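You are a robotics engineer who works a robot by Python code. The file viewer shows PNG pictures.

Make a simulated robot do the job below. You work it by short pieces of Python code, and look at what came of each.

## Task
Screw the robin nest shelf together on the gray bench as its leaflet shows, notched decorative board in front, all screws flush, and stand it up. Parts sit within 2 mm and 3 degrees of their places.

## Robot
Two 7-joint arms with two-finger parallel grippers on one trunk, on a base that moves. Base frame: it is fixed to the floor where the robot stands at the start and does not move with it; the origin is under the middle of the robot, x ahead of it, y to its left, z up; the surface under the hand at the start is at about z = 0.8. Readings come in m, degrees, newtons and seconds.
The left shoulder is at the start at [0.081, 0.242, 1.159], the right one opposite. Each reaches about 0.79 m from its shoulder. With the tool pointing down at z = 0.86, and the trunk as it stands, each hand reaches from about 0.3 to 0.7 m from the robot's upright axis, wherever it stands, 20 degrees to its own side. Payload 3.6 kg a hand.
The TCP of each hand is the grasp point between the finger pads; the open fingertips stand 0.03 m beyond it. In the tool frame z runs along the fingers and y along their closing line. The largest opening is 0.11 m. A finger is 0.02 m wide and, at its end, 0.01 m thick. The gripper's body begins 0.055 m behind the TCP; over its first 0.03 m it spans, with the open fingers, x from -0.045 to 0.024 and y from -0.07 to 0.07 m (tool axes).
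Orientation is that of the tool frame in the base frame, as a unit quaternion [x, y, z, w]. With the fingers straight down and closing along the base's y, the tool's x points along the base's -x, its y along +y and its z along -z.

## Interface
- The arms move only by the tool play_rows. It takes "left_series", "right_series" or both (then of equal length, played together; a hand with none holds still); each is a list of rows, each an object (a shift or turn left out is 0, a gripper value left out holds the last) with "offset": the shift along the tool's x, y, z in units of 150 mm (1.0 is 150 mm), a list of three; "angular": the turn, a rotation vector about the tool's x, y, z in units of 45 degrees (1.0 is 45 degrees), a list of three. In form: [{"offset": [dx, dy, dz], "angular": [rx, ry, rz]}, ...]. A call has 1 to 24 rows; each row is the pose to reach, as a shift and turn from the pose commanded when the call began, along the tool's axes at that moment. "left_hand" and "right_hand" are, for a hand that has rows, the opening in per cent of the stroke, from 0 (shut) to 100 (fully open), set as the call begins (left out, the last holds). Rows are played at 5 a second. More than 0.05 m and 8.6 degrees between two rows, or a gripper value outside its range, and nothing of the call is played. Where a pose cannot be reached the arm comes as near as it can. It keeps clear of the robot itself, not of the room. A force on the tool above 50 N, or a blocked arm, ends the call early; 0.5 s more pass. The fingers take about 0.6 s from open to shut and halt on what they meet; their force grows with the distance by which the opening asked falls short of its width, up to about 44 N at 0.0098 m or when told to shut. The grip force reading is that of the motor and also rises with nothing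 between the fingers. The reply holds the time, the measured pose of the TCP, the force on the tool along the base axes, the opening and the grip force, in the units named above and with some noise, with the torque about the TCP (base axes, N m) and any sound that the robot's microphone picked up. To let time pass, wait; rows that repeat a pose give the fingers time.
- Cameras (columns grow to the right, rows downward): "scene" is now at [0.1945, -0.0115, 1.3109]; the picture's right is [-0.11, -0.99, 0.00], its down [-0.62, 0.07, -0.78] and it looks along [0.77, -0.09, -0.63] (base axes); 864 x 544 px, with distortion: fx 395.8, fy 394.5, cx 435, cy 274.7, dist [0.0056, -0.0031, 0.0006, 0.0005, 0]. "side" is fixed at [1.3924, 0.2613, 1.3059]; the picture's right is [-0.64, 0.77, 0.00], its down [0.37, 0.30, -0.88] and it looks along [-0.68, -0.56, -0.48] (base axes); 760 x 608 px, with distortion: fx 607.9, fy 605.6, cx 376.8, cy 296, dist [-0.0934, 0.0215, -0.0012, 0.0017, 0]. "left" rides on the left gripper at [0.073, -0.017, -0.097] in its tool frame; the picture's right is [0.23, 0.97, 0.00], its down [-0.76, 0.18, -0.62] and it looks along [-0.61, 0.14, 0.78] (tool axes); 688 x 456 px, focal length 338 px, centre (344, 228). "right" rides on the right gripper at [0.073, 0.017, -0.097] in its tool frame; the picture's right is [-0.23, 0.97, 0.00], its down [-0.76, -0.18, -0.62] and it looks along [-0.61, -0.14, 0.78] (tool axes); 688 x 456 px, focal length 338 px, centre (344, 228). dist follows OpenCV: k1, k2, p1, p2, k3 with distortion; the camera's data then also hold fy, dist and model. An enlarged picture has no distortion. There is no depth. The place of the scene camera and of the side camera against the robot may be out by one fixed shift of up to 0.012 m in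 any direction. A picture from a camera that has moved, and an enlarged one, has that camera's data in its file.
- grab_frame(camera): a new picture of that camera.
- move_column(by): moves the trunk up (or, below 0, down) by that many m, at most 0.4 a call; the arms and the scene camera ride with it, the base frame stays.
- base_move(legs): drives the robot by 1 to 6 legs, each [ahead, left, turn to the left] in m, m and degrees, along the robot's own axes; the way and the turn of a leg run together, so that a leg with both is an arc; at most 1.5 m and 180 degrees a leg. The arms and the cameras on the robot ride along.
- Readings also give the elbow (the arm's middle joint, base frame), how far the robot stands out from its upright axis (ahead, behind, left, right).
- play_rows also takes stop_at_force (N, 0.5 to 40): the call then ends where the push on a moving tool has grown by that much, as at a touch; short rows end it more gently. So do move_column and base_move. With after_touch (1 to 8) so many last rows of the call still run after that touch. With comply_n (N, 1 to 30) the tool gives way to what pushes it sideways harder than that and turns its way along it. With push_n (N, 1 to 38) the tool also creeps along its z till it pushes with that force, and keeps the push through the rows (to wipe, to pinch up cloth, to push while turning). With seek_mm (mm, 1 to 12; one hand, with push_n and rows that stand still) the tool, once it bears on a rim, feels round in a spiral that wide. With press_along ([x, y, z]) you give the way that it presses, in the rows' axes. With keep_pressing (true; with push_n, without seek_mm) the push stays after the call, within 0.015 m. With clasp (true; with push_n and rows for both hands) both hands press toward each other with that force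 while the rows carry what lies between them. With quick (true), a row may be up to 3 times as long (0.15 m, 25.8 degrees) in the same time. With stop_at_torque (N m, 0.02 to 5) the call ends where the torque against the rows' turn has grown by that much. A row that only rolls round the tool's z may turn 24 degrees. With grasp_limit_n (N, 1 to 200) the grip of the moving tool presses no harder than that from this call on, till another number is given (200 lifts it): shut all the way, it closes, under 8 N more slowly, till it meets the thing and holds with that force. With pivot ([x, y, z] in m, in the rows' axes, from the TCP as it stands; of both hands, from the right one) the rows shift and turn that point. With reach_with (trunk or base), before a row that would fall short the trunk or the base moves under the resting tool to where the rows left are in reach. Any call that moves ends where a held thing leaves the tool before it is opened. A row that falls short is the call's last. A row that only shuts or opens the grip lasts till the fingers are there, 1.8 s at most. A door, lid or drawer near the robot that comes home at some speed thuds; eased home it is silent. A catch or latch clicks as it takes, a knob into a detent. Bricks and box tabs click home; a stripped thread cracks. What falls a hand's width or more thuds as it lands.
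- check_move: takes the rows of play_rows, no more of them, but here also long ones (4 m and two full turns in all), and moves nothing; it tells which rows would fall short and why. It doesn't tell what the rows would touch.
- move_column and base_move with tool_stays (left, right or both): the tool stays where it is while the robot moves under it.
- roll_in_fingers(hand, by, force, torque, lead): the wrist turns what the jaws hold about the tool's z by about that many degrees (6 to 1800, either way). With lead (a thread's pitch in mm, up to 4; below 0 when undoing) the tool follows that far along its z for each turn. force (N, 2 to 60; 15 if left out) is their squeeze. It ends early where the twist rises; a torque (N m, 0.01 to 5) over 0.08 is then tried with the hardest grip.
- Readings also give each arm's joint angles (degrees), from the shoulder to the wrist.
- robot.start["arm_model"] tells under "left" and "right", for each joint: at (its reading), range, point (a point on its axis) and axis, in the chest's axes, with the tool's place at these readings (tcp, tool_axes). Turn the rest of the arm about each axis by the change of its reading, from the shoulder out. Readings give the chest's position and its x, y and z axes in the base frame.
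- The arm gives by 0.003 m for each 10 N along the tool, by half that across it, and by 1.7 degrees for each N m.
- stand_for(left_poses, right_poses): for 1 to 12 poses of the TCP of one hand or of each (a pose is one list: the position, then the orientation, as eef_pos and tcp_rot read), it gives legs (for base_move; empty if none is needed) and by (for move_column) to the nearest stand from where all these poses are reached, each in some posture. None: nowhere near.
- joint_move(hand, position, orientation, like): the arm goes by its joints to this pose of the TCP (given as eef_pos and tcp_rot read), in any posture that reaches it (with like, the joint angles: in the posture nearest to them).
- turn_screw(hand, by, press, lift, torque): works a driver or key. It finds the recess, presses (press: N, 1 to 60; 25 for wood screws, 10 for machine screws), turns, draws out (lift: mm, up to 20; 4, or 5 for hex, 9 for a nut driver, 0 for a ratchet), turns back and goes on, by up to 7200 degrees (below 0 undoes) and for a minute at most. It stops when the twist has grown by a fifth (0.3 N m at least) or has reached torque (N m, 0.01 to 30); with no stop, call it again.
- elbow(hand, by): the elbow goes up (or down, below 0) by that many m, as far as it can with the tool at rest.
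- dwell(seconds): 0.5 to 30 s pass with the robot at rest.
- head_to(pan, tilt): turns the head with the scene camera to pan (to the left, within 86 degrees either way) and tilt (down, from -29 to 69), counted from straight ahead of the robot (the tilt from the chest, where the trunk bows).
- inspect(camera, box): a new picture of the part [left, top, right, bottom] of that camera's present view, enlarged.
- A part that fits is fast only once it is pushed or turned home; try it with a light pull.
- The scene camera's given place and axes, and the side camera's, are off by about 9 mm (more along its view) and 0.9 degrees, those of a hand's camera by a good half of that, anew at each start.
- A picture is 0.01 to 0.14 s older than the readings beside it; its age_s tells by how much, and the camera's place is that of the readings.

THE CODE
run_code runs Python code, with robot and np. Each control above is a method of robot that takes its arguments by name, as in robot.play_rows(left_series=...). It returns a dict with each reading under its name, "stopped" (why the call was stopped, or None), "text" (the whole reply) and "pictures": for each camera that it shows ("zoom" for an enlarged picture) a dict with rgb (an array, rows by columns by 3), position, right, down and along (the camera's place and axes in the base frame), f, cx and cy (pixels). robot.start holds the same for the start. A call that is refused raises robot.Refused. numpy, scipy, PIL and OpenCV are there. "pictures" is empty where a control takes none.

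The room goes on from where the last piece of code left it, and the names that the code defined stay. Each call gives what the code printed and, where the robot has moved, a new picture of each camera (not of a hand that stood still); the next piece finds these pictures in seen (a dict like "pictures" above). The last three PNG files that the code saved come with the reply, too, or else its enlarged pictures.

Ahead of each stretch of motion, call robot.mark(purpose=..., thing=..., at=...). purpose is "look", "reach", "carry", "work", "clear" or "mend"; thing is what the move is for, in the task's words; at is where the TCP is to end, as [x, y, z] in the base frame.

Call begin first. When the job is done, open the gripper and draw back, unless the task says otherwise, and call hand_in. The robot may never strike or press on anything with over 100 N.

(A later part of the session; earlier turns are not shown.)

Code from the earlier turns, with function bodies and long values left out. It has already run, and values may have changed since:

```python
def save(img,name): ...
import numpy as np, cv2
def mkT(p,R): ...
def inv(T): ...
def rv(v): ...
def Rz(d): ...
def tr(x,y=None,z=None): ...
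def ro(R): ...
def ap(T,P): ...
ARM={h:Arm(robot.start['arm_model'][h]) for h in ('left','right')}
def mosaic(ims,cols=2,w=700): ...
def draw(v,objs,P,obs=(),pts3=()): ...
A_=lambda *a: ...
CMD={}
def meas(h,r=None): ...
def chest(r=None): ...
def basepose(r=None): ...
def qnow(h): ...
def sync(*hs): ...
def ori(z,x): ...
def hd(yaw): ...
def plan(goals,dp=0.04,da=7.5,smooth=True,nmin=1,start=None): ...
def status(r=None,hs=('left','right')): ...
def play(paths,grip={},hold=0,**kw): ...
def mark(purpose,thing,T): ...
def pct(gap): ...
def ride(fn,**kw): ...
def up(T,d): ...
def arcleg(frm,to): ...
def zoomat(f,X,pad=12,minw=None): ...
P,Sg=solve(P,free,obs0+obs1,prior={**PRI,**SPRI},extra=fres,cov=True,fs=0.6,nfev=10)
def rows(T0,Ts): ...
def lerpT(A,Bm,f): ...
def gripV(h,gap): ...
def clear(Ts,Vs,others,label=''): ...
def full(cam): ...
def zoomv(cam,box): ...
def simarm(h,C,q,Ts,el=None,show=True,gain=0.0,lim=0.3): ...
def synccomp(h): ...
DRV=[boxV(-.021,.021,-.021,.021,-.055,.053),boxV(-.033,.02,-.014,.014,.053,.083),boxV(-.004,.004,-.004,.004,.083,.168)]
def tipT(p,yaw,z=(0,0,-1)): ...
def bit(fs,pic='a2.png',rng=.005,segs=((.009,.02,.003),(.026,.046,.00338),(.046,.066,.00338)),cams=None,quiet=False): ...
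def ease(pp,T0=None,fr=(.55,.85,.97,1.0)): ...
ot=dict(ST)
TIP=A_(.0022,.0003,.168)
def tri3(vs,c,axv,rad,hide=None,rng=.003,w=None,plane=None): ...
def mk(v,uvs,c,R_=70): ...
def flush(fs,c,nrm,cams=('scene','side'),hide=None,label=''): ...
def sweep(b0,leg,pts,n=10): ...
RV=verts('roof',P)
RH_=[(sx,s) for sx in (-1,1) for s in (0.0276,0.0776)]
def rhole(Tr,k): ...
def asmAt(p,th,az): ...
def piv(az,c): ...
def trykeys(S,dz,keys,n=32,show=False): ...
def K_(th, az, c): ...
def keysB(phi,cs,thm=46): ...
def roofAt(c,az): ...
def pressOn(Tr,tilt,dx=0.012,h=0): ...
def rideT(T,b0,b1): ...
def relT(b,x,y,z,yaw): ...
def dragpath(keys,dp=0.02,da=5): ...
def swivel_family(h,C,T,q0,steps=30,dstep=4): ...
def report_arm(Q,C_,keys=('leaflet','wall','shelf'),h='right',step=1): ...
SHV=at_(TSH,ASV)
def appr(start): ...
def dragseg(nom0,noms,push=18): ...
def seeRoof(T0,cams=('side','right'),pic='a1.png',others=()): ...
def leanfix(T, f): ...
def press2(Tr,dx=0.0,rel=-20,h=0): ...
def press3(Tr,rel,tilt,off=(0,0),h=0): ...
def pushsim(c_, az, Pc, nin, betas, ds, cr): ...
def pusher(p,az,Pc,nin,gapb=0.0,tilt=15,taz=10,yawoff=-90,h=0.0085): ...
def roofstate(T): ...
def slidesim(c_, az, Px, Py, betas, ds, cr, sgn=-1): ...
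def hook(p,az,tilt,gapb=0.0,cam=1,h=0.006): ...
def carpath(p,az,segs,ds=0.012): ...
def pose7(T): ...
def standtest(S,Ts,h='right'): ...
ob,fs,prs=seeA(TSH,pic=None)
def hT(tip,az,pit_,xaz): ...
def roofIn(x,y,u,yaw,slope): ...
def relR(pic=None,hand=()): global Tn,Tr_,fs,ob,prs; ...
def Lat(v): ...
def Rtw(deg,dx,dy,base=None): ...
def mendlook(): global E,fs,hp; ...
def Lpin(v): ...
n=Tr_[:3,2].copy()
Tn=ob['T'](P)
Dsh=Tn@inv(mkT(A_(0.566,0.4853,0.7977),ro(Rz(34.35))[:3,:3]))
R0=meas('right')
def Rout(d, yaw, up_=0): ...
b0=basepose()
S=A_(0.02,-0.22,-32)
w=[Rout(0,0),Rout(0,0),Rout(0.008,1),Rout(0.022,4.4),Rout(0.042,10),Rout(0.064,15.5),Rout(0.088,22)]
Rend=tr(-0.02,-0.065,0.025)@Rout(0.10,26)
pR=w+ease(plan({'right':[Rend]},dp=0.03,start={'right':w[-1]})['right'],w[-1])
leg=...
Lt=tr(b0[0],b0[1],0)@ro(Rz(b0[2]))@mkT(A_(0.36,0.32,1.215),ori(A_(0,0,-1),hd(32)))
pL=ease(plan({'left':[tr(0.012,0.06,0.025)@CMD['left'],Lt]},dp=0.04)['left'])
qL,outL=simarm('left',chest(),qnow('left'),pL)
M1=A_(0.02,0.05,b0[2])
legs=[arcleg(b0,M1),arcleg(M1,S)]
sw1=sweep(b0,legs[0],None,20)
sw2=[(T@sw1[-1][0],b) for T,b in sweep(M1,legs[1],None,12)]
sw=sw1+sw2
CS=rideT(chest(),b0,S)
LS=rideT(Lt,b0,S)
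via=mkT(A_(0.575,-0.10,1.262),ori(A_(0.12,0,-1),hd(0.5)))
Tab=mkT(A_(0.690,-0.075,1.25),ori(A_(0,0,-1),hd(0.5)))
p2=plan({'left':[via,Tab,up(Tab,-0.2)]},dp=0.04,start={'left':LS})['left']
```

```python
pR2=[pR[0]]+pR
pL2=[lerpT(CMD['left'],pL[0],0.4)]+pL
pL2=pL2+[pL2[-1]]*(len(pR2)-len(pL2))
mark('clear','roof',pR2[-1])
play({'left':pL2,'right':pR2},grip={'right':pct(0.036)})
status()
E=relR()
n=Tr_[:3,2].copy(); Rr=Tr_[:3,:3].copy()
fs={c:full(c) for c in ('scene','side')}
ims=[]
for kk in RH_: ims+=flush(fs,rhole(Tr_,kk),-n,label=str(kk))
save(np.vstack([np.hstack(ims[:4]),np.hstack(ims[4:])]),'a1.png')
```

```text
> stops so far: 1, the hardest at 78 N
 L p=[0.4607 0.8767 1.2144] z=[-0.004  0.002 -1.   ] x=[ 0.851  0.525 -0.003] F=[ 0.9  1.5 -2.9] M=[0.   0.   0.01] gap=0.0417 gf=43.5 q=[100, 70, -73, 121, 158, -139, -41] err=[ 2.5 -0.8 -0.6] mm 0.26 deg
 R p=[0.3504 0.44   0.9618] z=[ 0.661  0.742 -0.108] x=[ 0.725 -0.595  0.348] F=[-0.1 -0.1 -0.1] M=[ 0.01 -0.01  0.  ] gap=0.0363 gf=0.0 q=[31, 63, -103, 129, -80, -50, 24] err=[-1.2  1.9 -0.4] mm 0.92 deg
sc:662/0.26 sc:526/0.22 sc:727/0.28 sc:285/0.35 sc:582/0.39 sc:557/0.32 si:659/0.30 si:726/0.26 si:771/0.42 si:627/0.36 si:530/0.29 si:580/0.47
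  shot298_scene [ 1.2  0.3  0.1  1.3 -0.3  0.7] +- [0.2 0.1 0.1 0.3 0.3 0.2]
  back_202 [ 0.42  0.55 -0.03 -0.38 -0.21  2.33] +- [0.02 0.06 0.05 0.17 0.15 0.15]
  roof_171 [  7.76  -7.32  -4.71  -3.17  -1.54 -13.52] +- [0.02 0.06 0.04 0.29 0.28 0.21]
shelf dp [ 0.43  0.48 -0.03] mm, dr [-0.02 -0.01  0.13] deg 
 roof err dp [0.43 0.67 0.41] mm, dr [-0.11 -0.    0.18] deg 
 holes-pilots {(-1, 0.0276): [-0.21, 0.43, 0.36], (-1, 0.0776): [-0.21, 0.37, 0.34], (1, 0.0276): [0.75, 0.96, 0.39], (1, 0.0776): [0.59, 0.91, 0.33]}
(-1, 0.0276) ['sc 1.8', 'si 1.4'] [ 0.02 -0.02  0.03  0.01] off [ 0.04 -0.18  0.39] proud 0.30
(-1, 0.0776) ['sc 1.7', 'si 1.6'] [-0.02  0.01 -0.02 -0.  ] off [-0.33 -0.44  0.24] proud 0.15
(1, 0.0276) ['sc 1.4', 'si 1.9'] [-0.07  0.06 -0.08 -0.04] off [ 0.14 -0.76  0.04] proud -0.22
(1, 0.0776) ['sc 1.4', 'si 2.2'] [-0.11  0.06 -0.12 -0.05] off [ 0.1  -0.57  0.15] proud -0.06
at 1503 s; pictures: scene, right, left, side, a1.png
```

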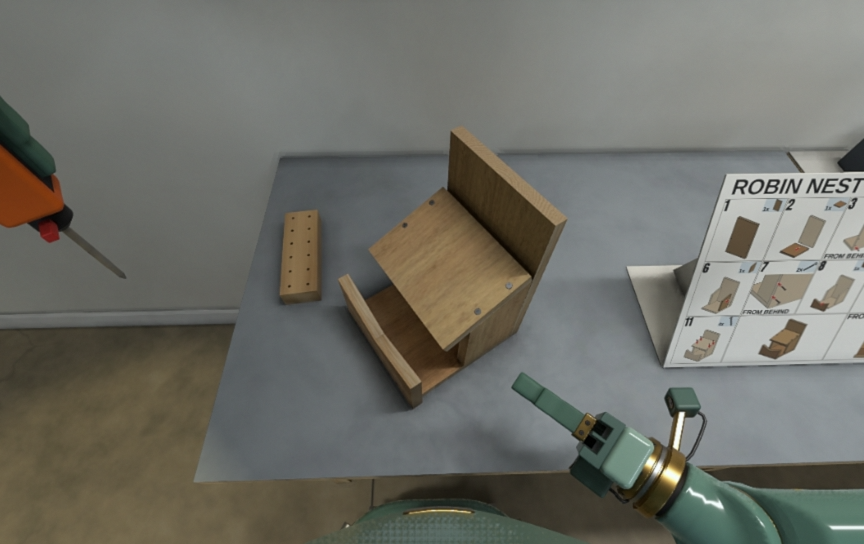

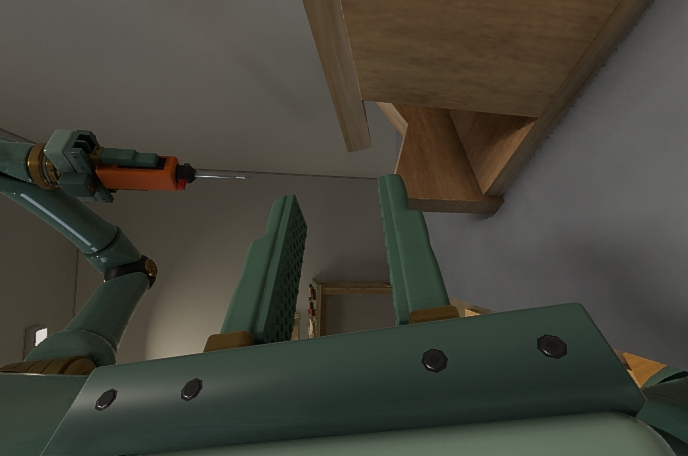

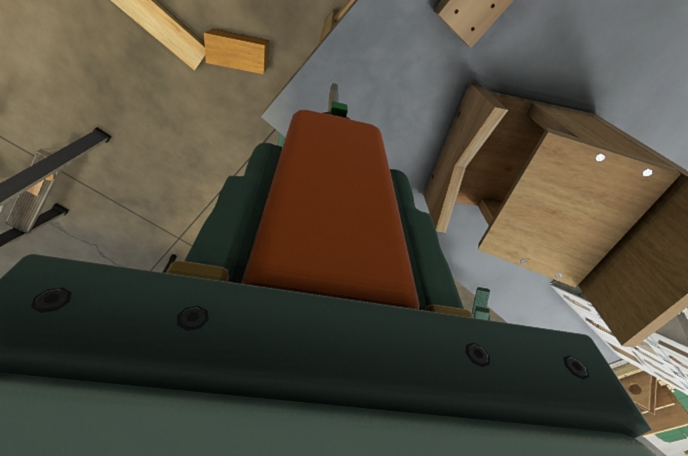

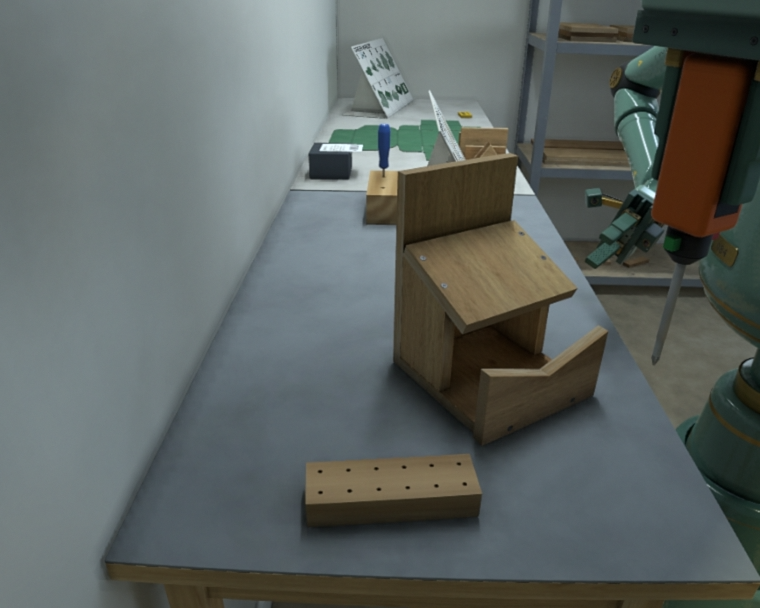

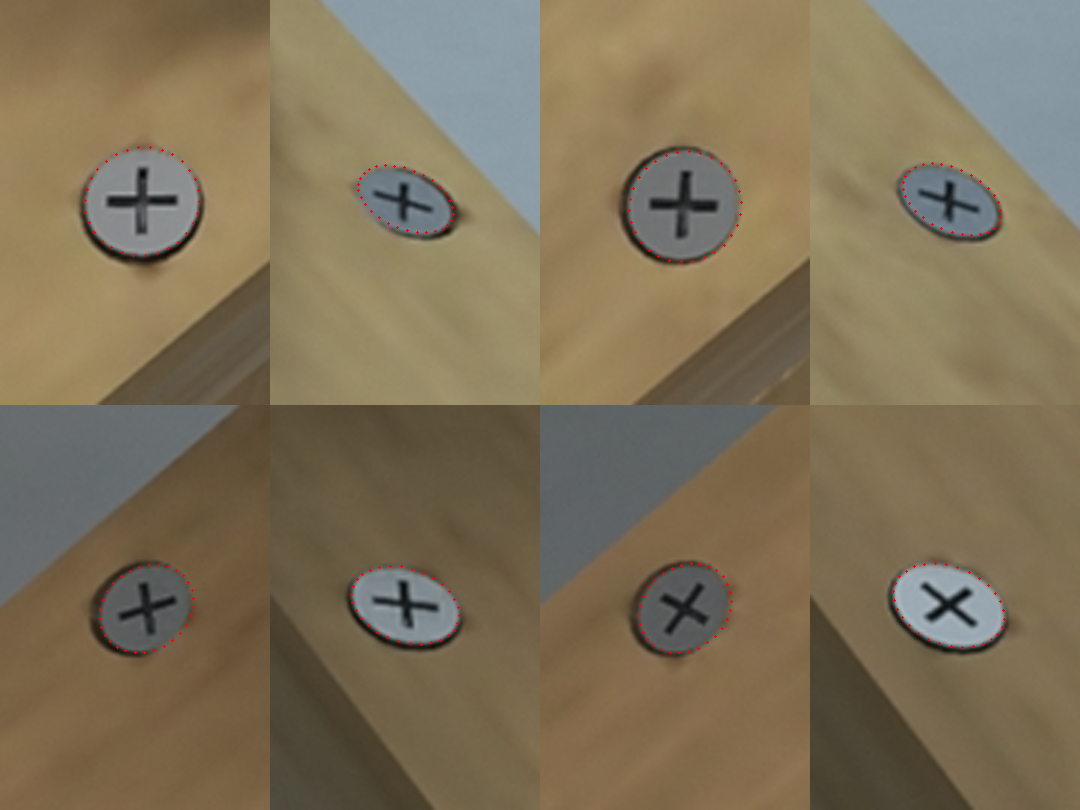

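```python
TSH=ob['T'](P).copy()
pf=[ap(TSH,A_(x,0.1922,0.0088)) for x in (-0.054,0.054)]
fsc=full('scene'); fl=full('left'); fsd=full('side')
ims=[zoomat(fsc,np.array([p]),6)['rgb'] for p in pf]+[zoomat(fl,np.array([p]),6)['rgb'] for p in pf]+[zoomat(fsd,np.array([p]),6)['rgb'] for p in pf]
ims=[im[im.shape[0]//4:3*im.shape[0]//4,im.shape[1]//4:3*im.shape[1]//4] for im in ims]
save(mosaic(ims,2,760),'a1.png')
```

```text
at 1503 s; pictures: a1.png
```

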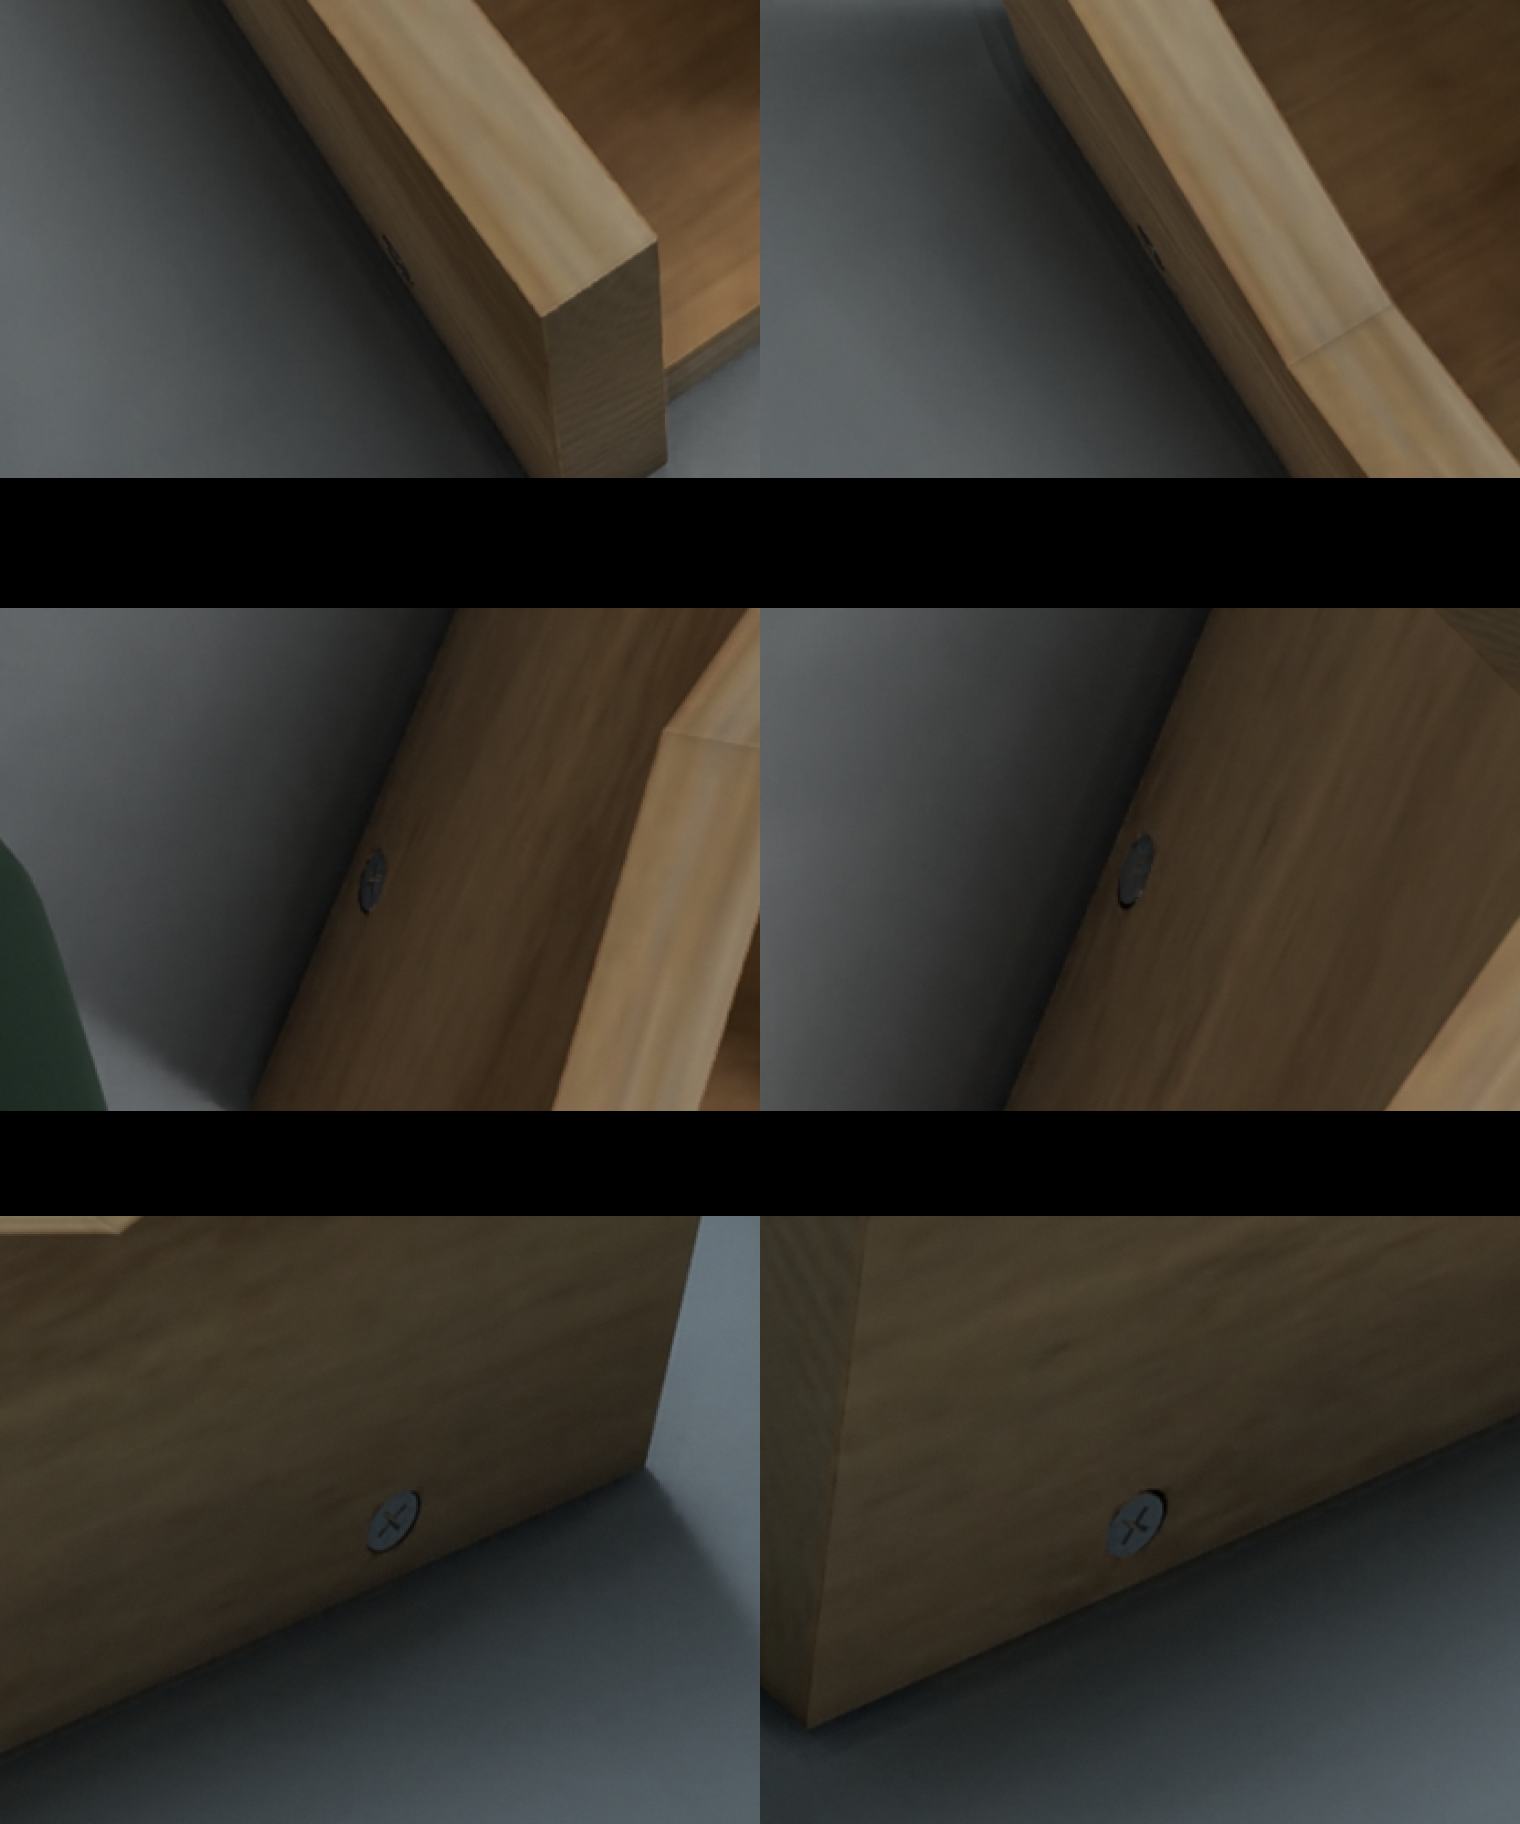

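```python
sync()
mark('carry','electric driver',rideT(CMD['left'],basepose(),S))
ride(robot.head_to,pan=35,tilt=38)
b0=basepose()
r=ride(robot.base_move,legs=[arcleg(b0,A_(0.02,0.05,b0[2]))])
print(basepose()); status()
fsc=full('scene'); fr=full('right')
pb=np.array([ap(TSH,A_(x,-0.0172,z)) for x in (-0.09,0.09) for z in (0,0.16)])
ims=[zoomat(fsc,pb,6)['rgb'],zoomat(fr,pb,6)['rgb']]
save(mosaic(ims,2,860),'a1.png')
```

```text
> stops so far: 1, the hardest at 78 N
  > stops so far: 1, the hardest at 78 N
[ 0.0216  0.0439 -0.5   ]
 L p=[0.3859 0.3646 1.2142] z=[-0.006  0.    -1.   ] x=[ 0.853  0.521 -0.005] F=[-0.4 -1.1 -3.5] M=[-0.03  0.01  0.01] gap=0.0417 gf=44.2 q=[100, 70, -73, 121, 158, -139, -41] err=[-0.  0.  0.] mm 0.00 deg
 R p=[ 0.2729 -0.0737  0.9615] z=[ 0.664  0.74  -0.11 ] x=[ 0.723 -0.596  0.349] F=[0.1 0.  0.5] M=[-0.01 -0.    0.02] gap=0.0363 gf=0.1 q=[31, 63, -103, 129, -80, -50, 24] err=[ 0. -0. -0.] mm 0.00 deg
at 1509 s; pictures: scene, right, left, side, a1.png
```

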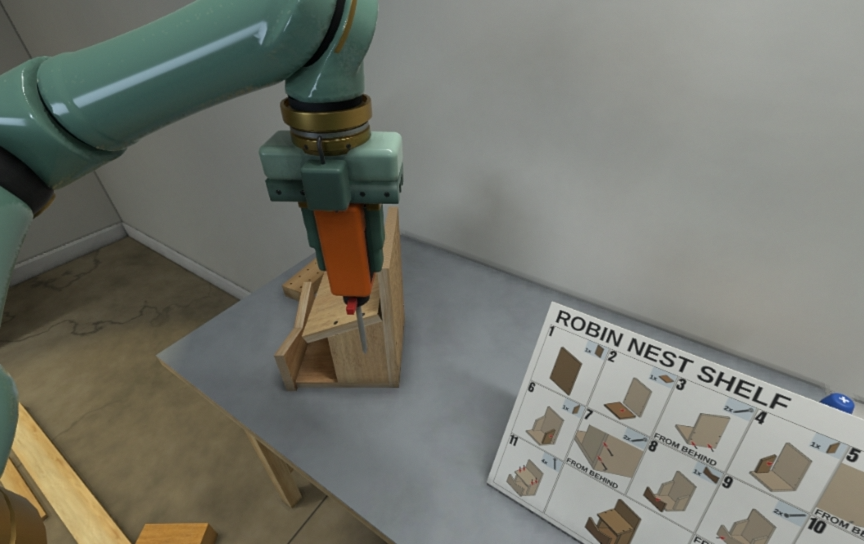

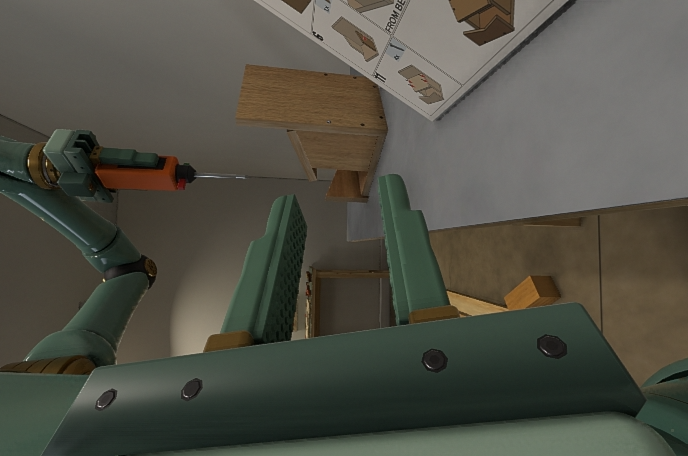

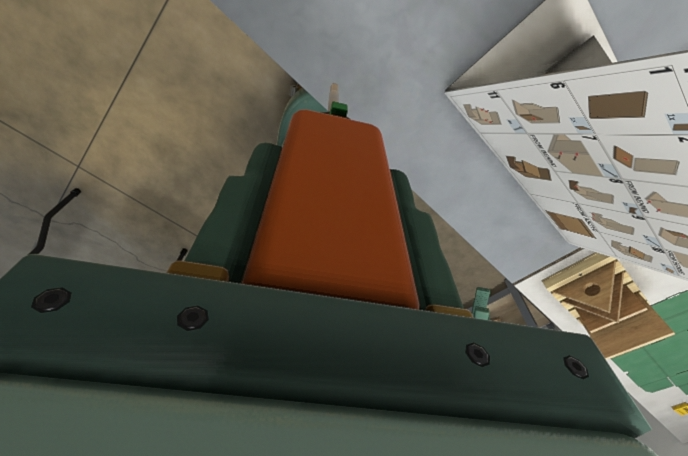

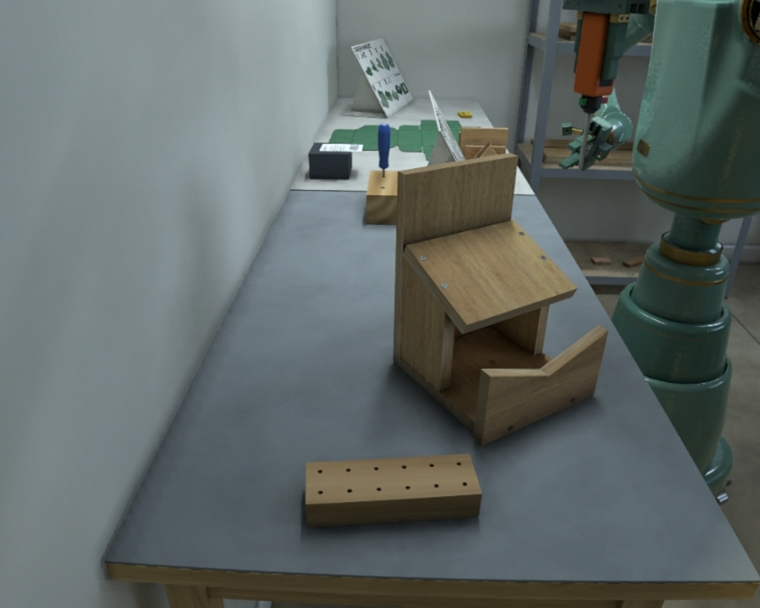

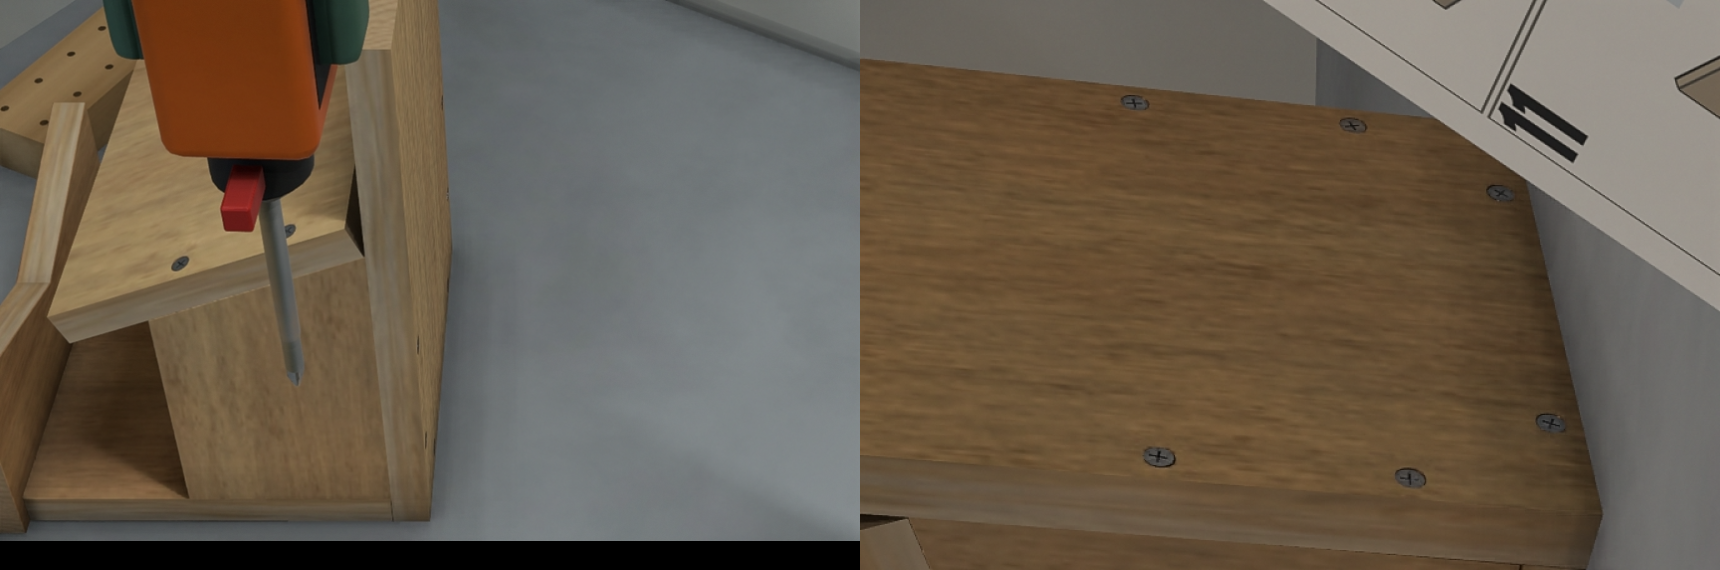

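```python
a=zoomv('scene',[326,300,470,391]); b=zoomv('scene',[326,240,470,331])
c=zoomv('right',[300,60,415,136])
A1=a['rgb'][:,300:560]; B1=b['rgb'][:,300:560]
im=cv2.resize(np.hstack([A1,B1]),None,fx=2,fy=2,interpolation=cv2.INTER_CUBIC)
save(im,'a1.png'); save(cv2.resize(c['rgb'],None,fx=2,fy=2,interpolation=cv2.INTER_CUBIC),'a2.png')
```

```text
at 1509 s; pictures: a1.png, a2.png
```

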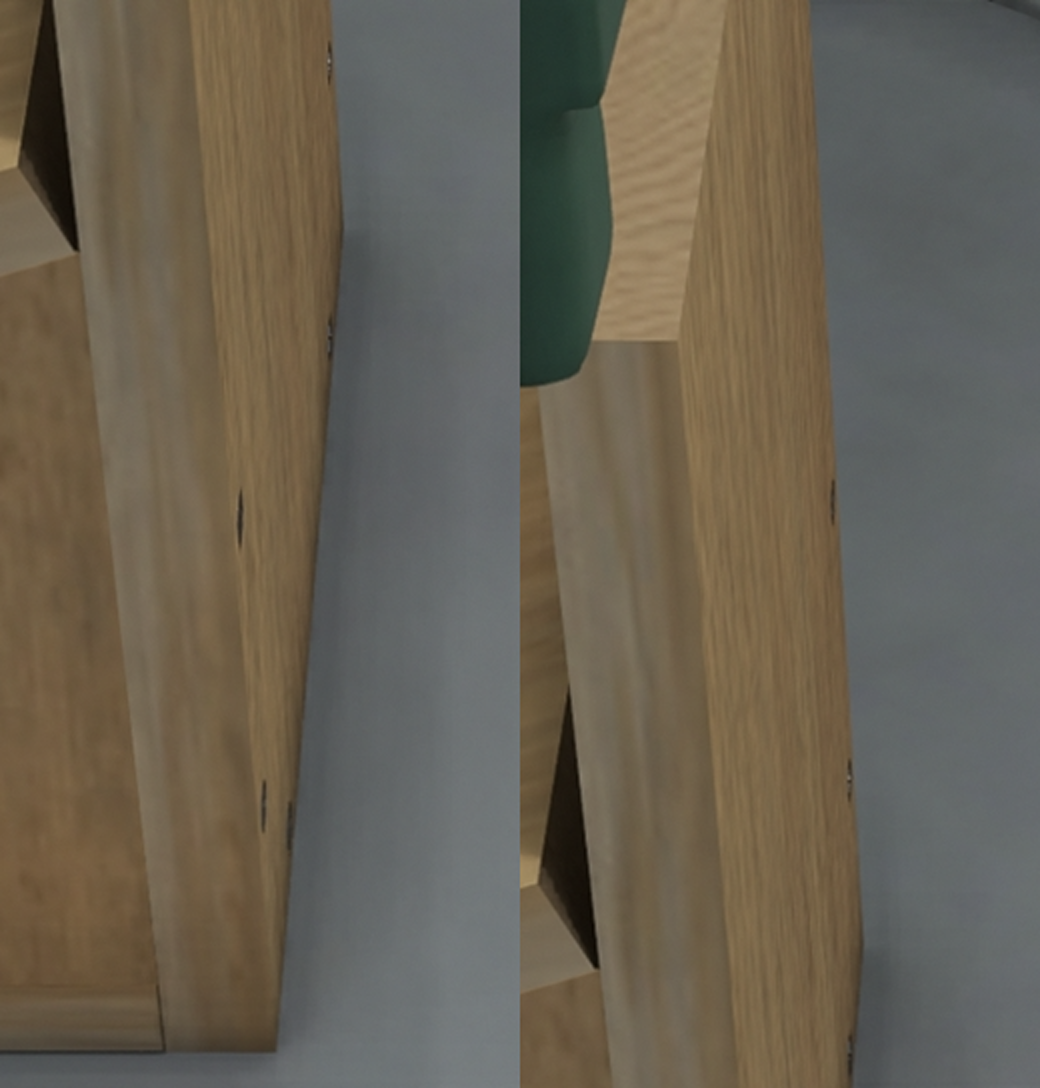

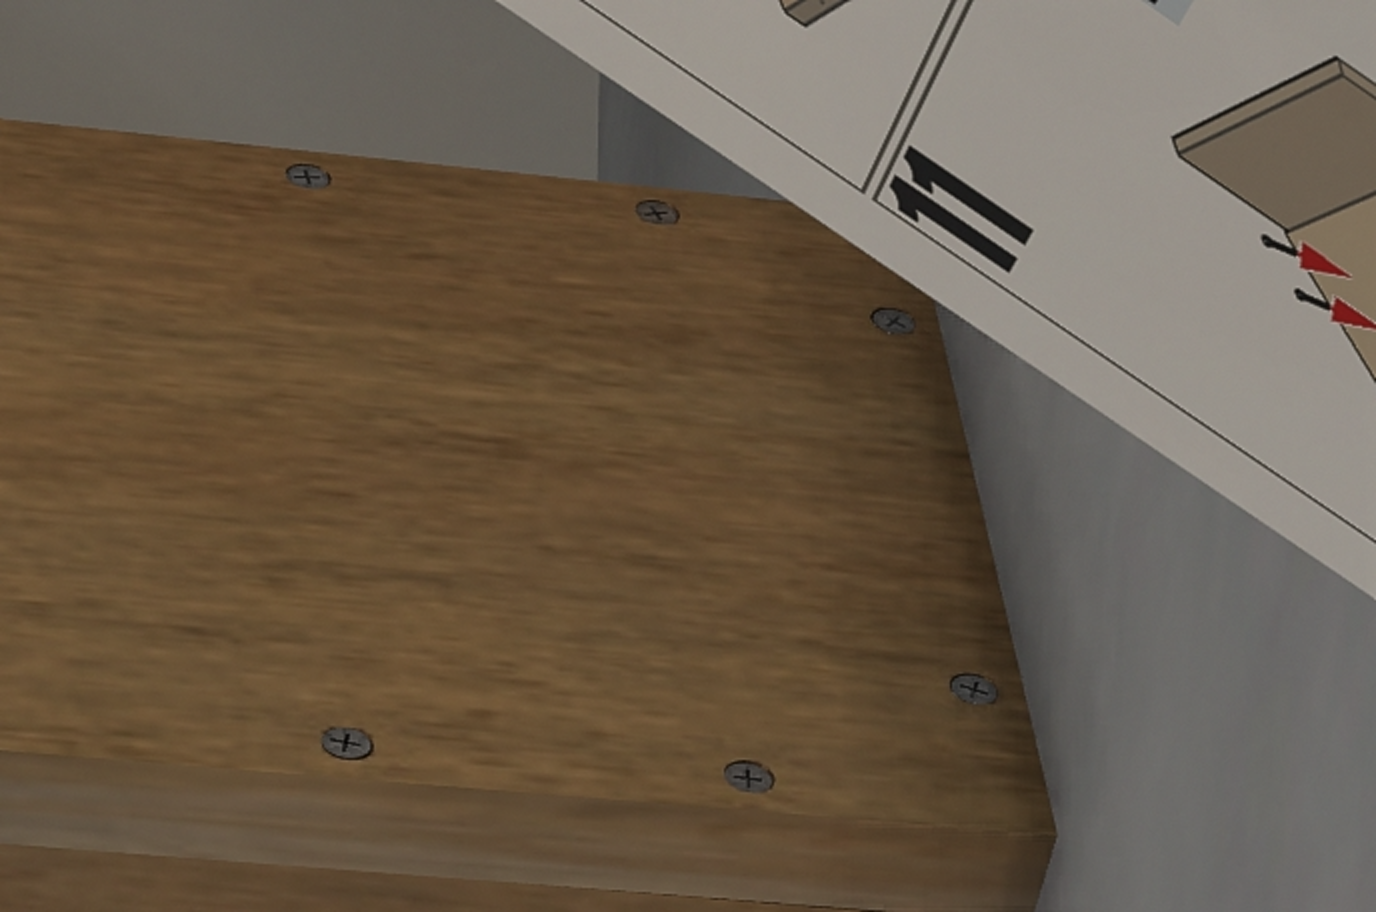

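```python
b0=basepose()
mark('carry','electric driver',rideT(CMD['left'],b0,S))
r=ride(robot.base_move,legs=[arcleg(b0,S)])
print(basepose(), chest()[:3,3]); status()
HB=A_(0.693,-0.072,0.868)
fs={c:full(c) for c in ('scene','side','left')}
save(mosaic([zoomat(fs[c],np.array([HB+A_(0.04,0.05,0),HB-A_(0.04,0.05,0)]),6)['rgb'] for c in ('scene','side')],2,800),'a1.png')
```

```text
> stops so far: 1, the hardest at 78 N
[  0.0207  -0.2124 -32.9   ] [ 0.0415 -0.2293  1.2856]
 L p=[ 0.497  -0.1414  1.2157] z=[-0.003  0.001 -1.   ] x=[ 1.    -0.017 -0.003] F=[ 0.3 -0.1 -3. ] M=[-0.02 -0.02  0.01] gap=0.0417 gf=43.5 q=[100, 70, -73, 121, 158, -139, -41] err=[0. 0. 0.] mm 0.00 deg
 R p=[ 0.169  -0.4511  0.9605] z=[ 0.957  0.267 -0.109] x=[ 0.288 -0.892  0.347] F=[-0.2  0.4 -0.1] M=[0.   0.02 0.01] gap=0.0363 gf=0.1 q=[31, 63, -103, 129, -80, -50, 24] err=[ 0. -0. -0.] mm 0.00 deg
at 1511 s; pictures: scene, right, left, side, a1.png
```

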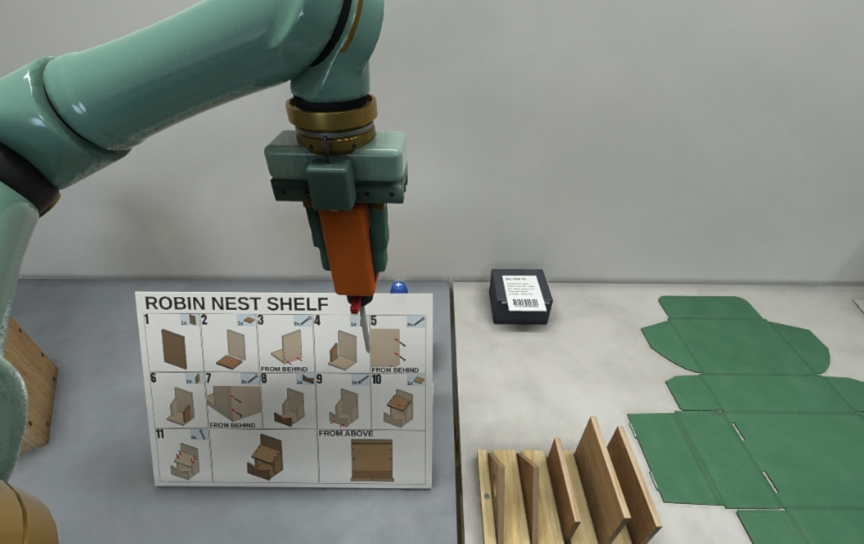

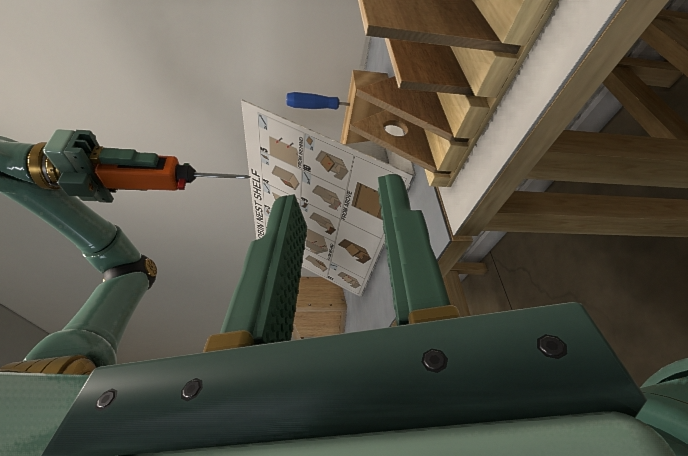

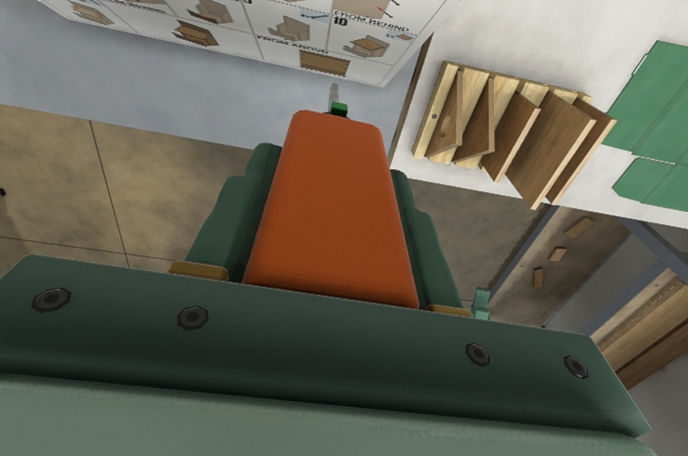

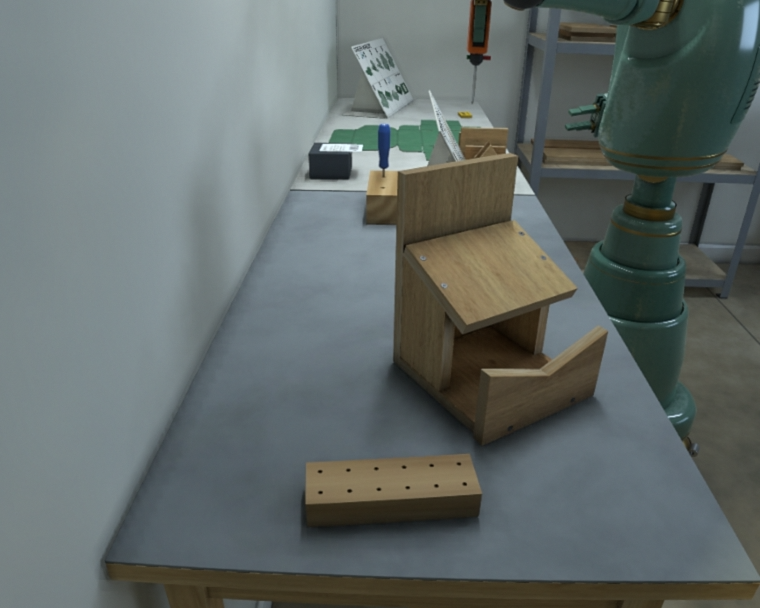

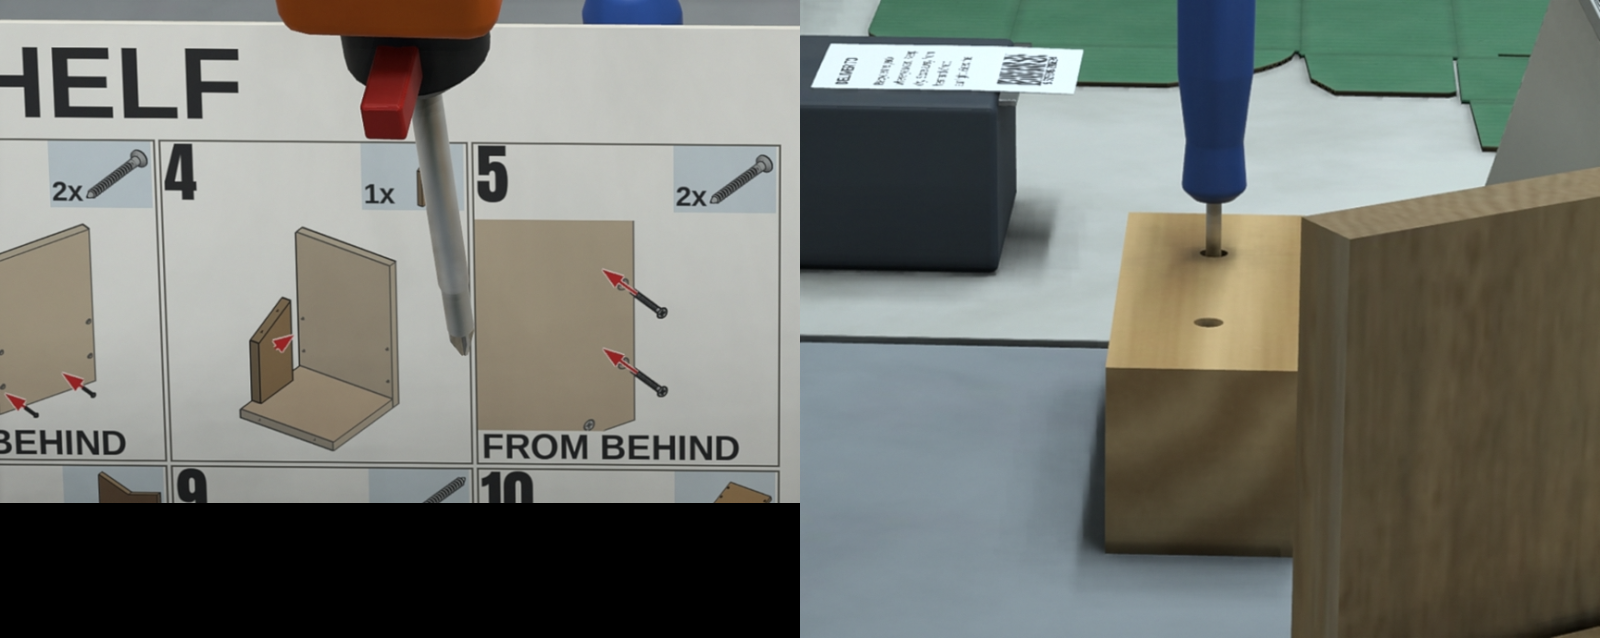

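```python
L0=CMD['left']
g=tipT(HB+A_(0.0015,0,0.008),0.5)
via=mkT(A_(0.570,-0.112,1.265),ori(A_(0.12,0,-1),hd(0.5)))
Tab=up(g,0.205)
pl=plan({'left':[via,Tab,g]},dp=0.035)['left']
pl=[lerpT(L0,pl[0],0.4)]+ease(pl)
q2,o2=simarm('left',chest(),qnow('left'),pl)
clear(pl,gripV('left',0.042)+DRV,{k_:ot[k_] for k_ in ['leaflet','sdriver','wall','dblk']},'L reach')
print(report_arm([o[0] for o in o2],chest(),('leaflet','sdriver','wall'),'left'))
print(robot.check_move(left_series=rows(L0,pl))['text'][:300])
print([ap(T,TIP).round(3).tolist() for T in pl])
print(np.round(ot['leaflet'][0],3))
fsd=full('side')
save(draw(zoomat(fsd,np.array([[0.6,0.2,1.063],[0.6,-0.2,1.063],[0.5,-0.14,1.05],[0.7,-0.07,0.87]]),10),[],P,pts3=np.array(ot['leaflet'][0])),'a1.png')
```

```text
L err 0.000 end [88, 65, -91, 77, 120, -100, -104] min [88, 61, -94, 70, 120, -140, -104] max [121, 70, -78, 119, 158, -100, -43] elbow [0.47 0.11 1.27] wrist [ 0.69 -0.07  1.23]
clear L reach 17 {'leaflet': '34@3', 'sdriver': '43@14', 'wall': '151@7', 'dblk': '8@16'}
{'leaflet': 134, 'sdriver': 156, 'wall': 145}
every row is in reach
[[0.51, -0.138, 1.057], [0.527, -0.132, 1.071], [0.56, -0.122, 1.09], [0.596, -0.111, 1.098], [0.623, -0.1, 1.097], [0.65, -0.09, 1.094], [0.677, -0.08, 1.089], [0.694, -0.072, 1.075], [0.694, -0.072, 1.042], [0.694, -0.072, 1.009], [0.694, -0.072, 0.976], [0.694, -0.072, 0.942], [0.694, -0.072, 0.909], [0.694, -0.072, 0.891], [0.694, -0.072, 0.881], [0.694, -0.072, 0.877], [0.694, -0.072, 0.876]]
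[[ 0.438 -0.215  0.8  ]
 [ 0.59  -0.215  1.064]
 [ 0.597 -0.215  1.064]
 [ 0.636 -0.215  0.8  ]
 [ 0.438  0.205  0.8  ]
 [ 0.59   0.205  1.064]
 [ 0.597  0.205  1.064]
 [ 0.636  0.205  0.8  ]]
at 1511 s; pictures: scene, side, a1.png
```

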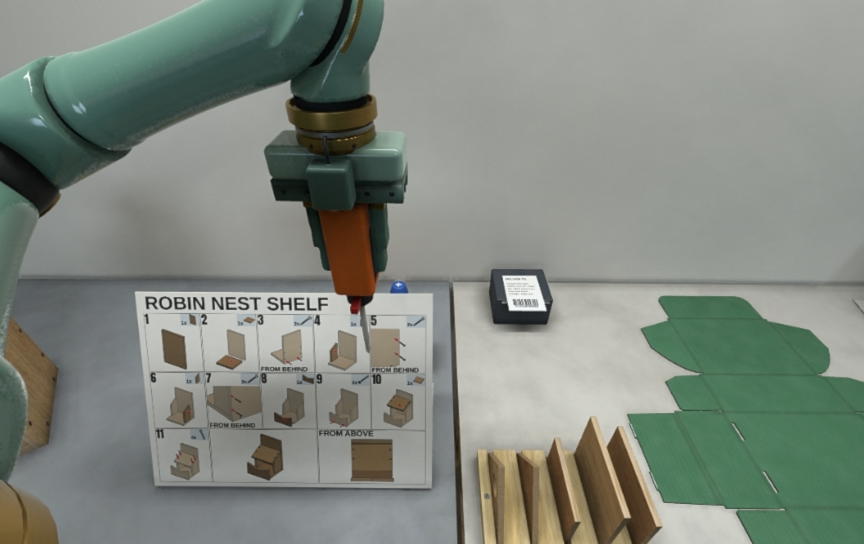

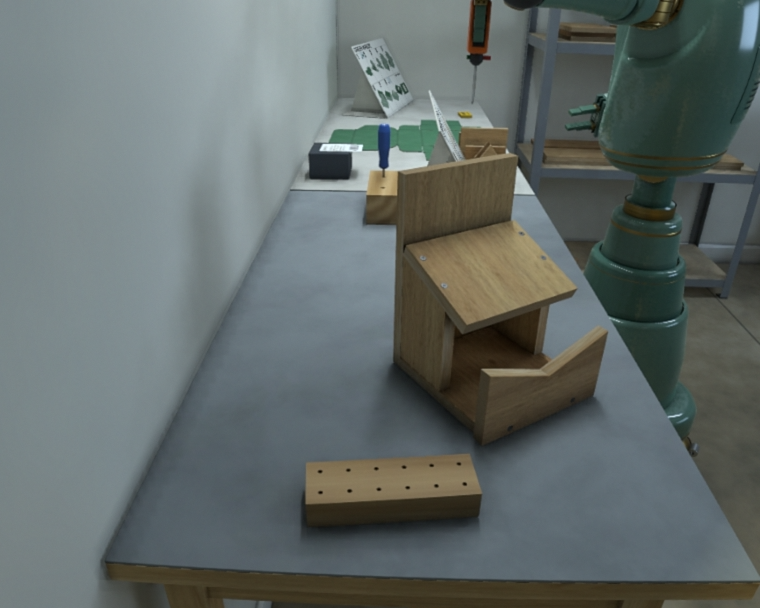

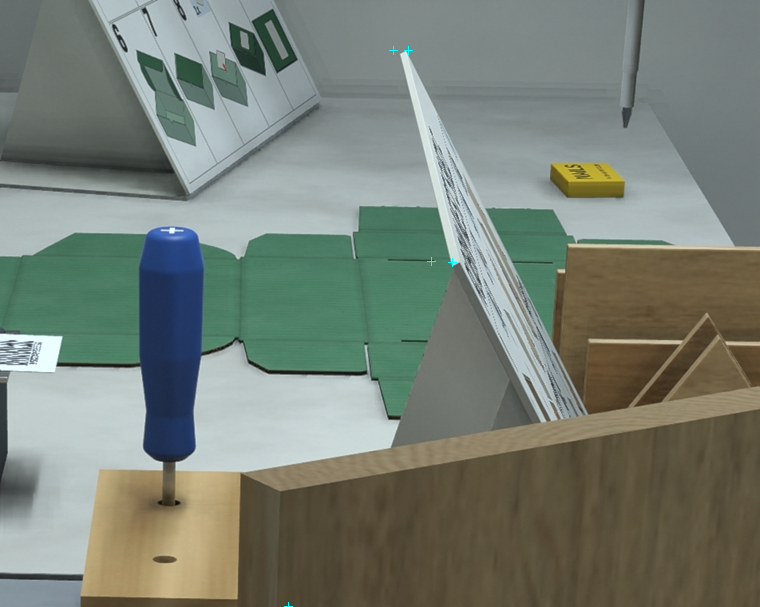

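```python
mark('carry','electric driver',pl[-1])
play({'left':pl})
status(hs=['left'])
fs={c:full(c) for c in ('side','left')}
tip,ax,vs=bit(fs,None,quiet=True)
vs=[zoomat(fs[c],np.array([HB,HB+A_(0,0,0.02)]),8) for c in fs]
O_,q,r_,uv=tri3(vs,HB,A_(0,0,-1),0.0058,0.004,0.5) if False else tri3(vs,HB,A_(0,0,-1),0.0058,rng=0.004,plane=0.5)
print(q,r_,'hole',O_.round(4),'tip-hole',((tip-O_)*1e3).round(2))
save(np.hstack([mk(v,[a],HB+A_(0,0,0.006),110) for v,a in zip(vs,uv)]),'a1.png')
```

```text
> stops so far: 1, the hardest at 78 N
 L p=[ 0.6911 -0.0718  1.0425] z=[ 0.003  0.004 -1.   ] x=[1.    0.008 0.003] F=[-0.3 -0.2 -1.9] M=[-0.02  0.03  0.  ] gap=0.0417 gf=43.9 q=[75, 65, -72, 77, 116, -108, -101] err=[-1.2 -0.  -1.5] mm 0.26 deg
  tip [ 0.6928 -0.0694  0.8745] vs cmd [-1.7   2.65 -1.49] axis [ 0.019  0.013 -1.   ]
['si 2.8', 'le 2.8'] [ 0.29  0.01 -0.12  0.75 -0.17] hole [ 0.6929 -0.0741  0.8683] tip-hole [-0.13  4.72  6.17]
at 1515 s; pictures: scene, left, side, a1.png
```

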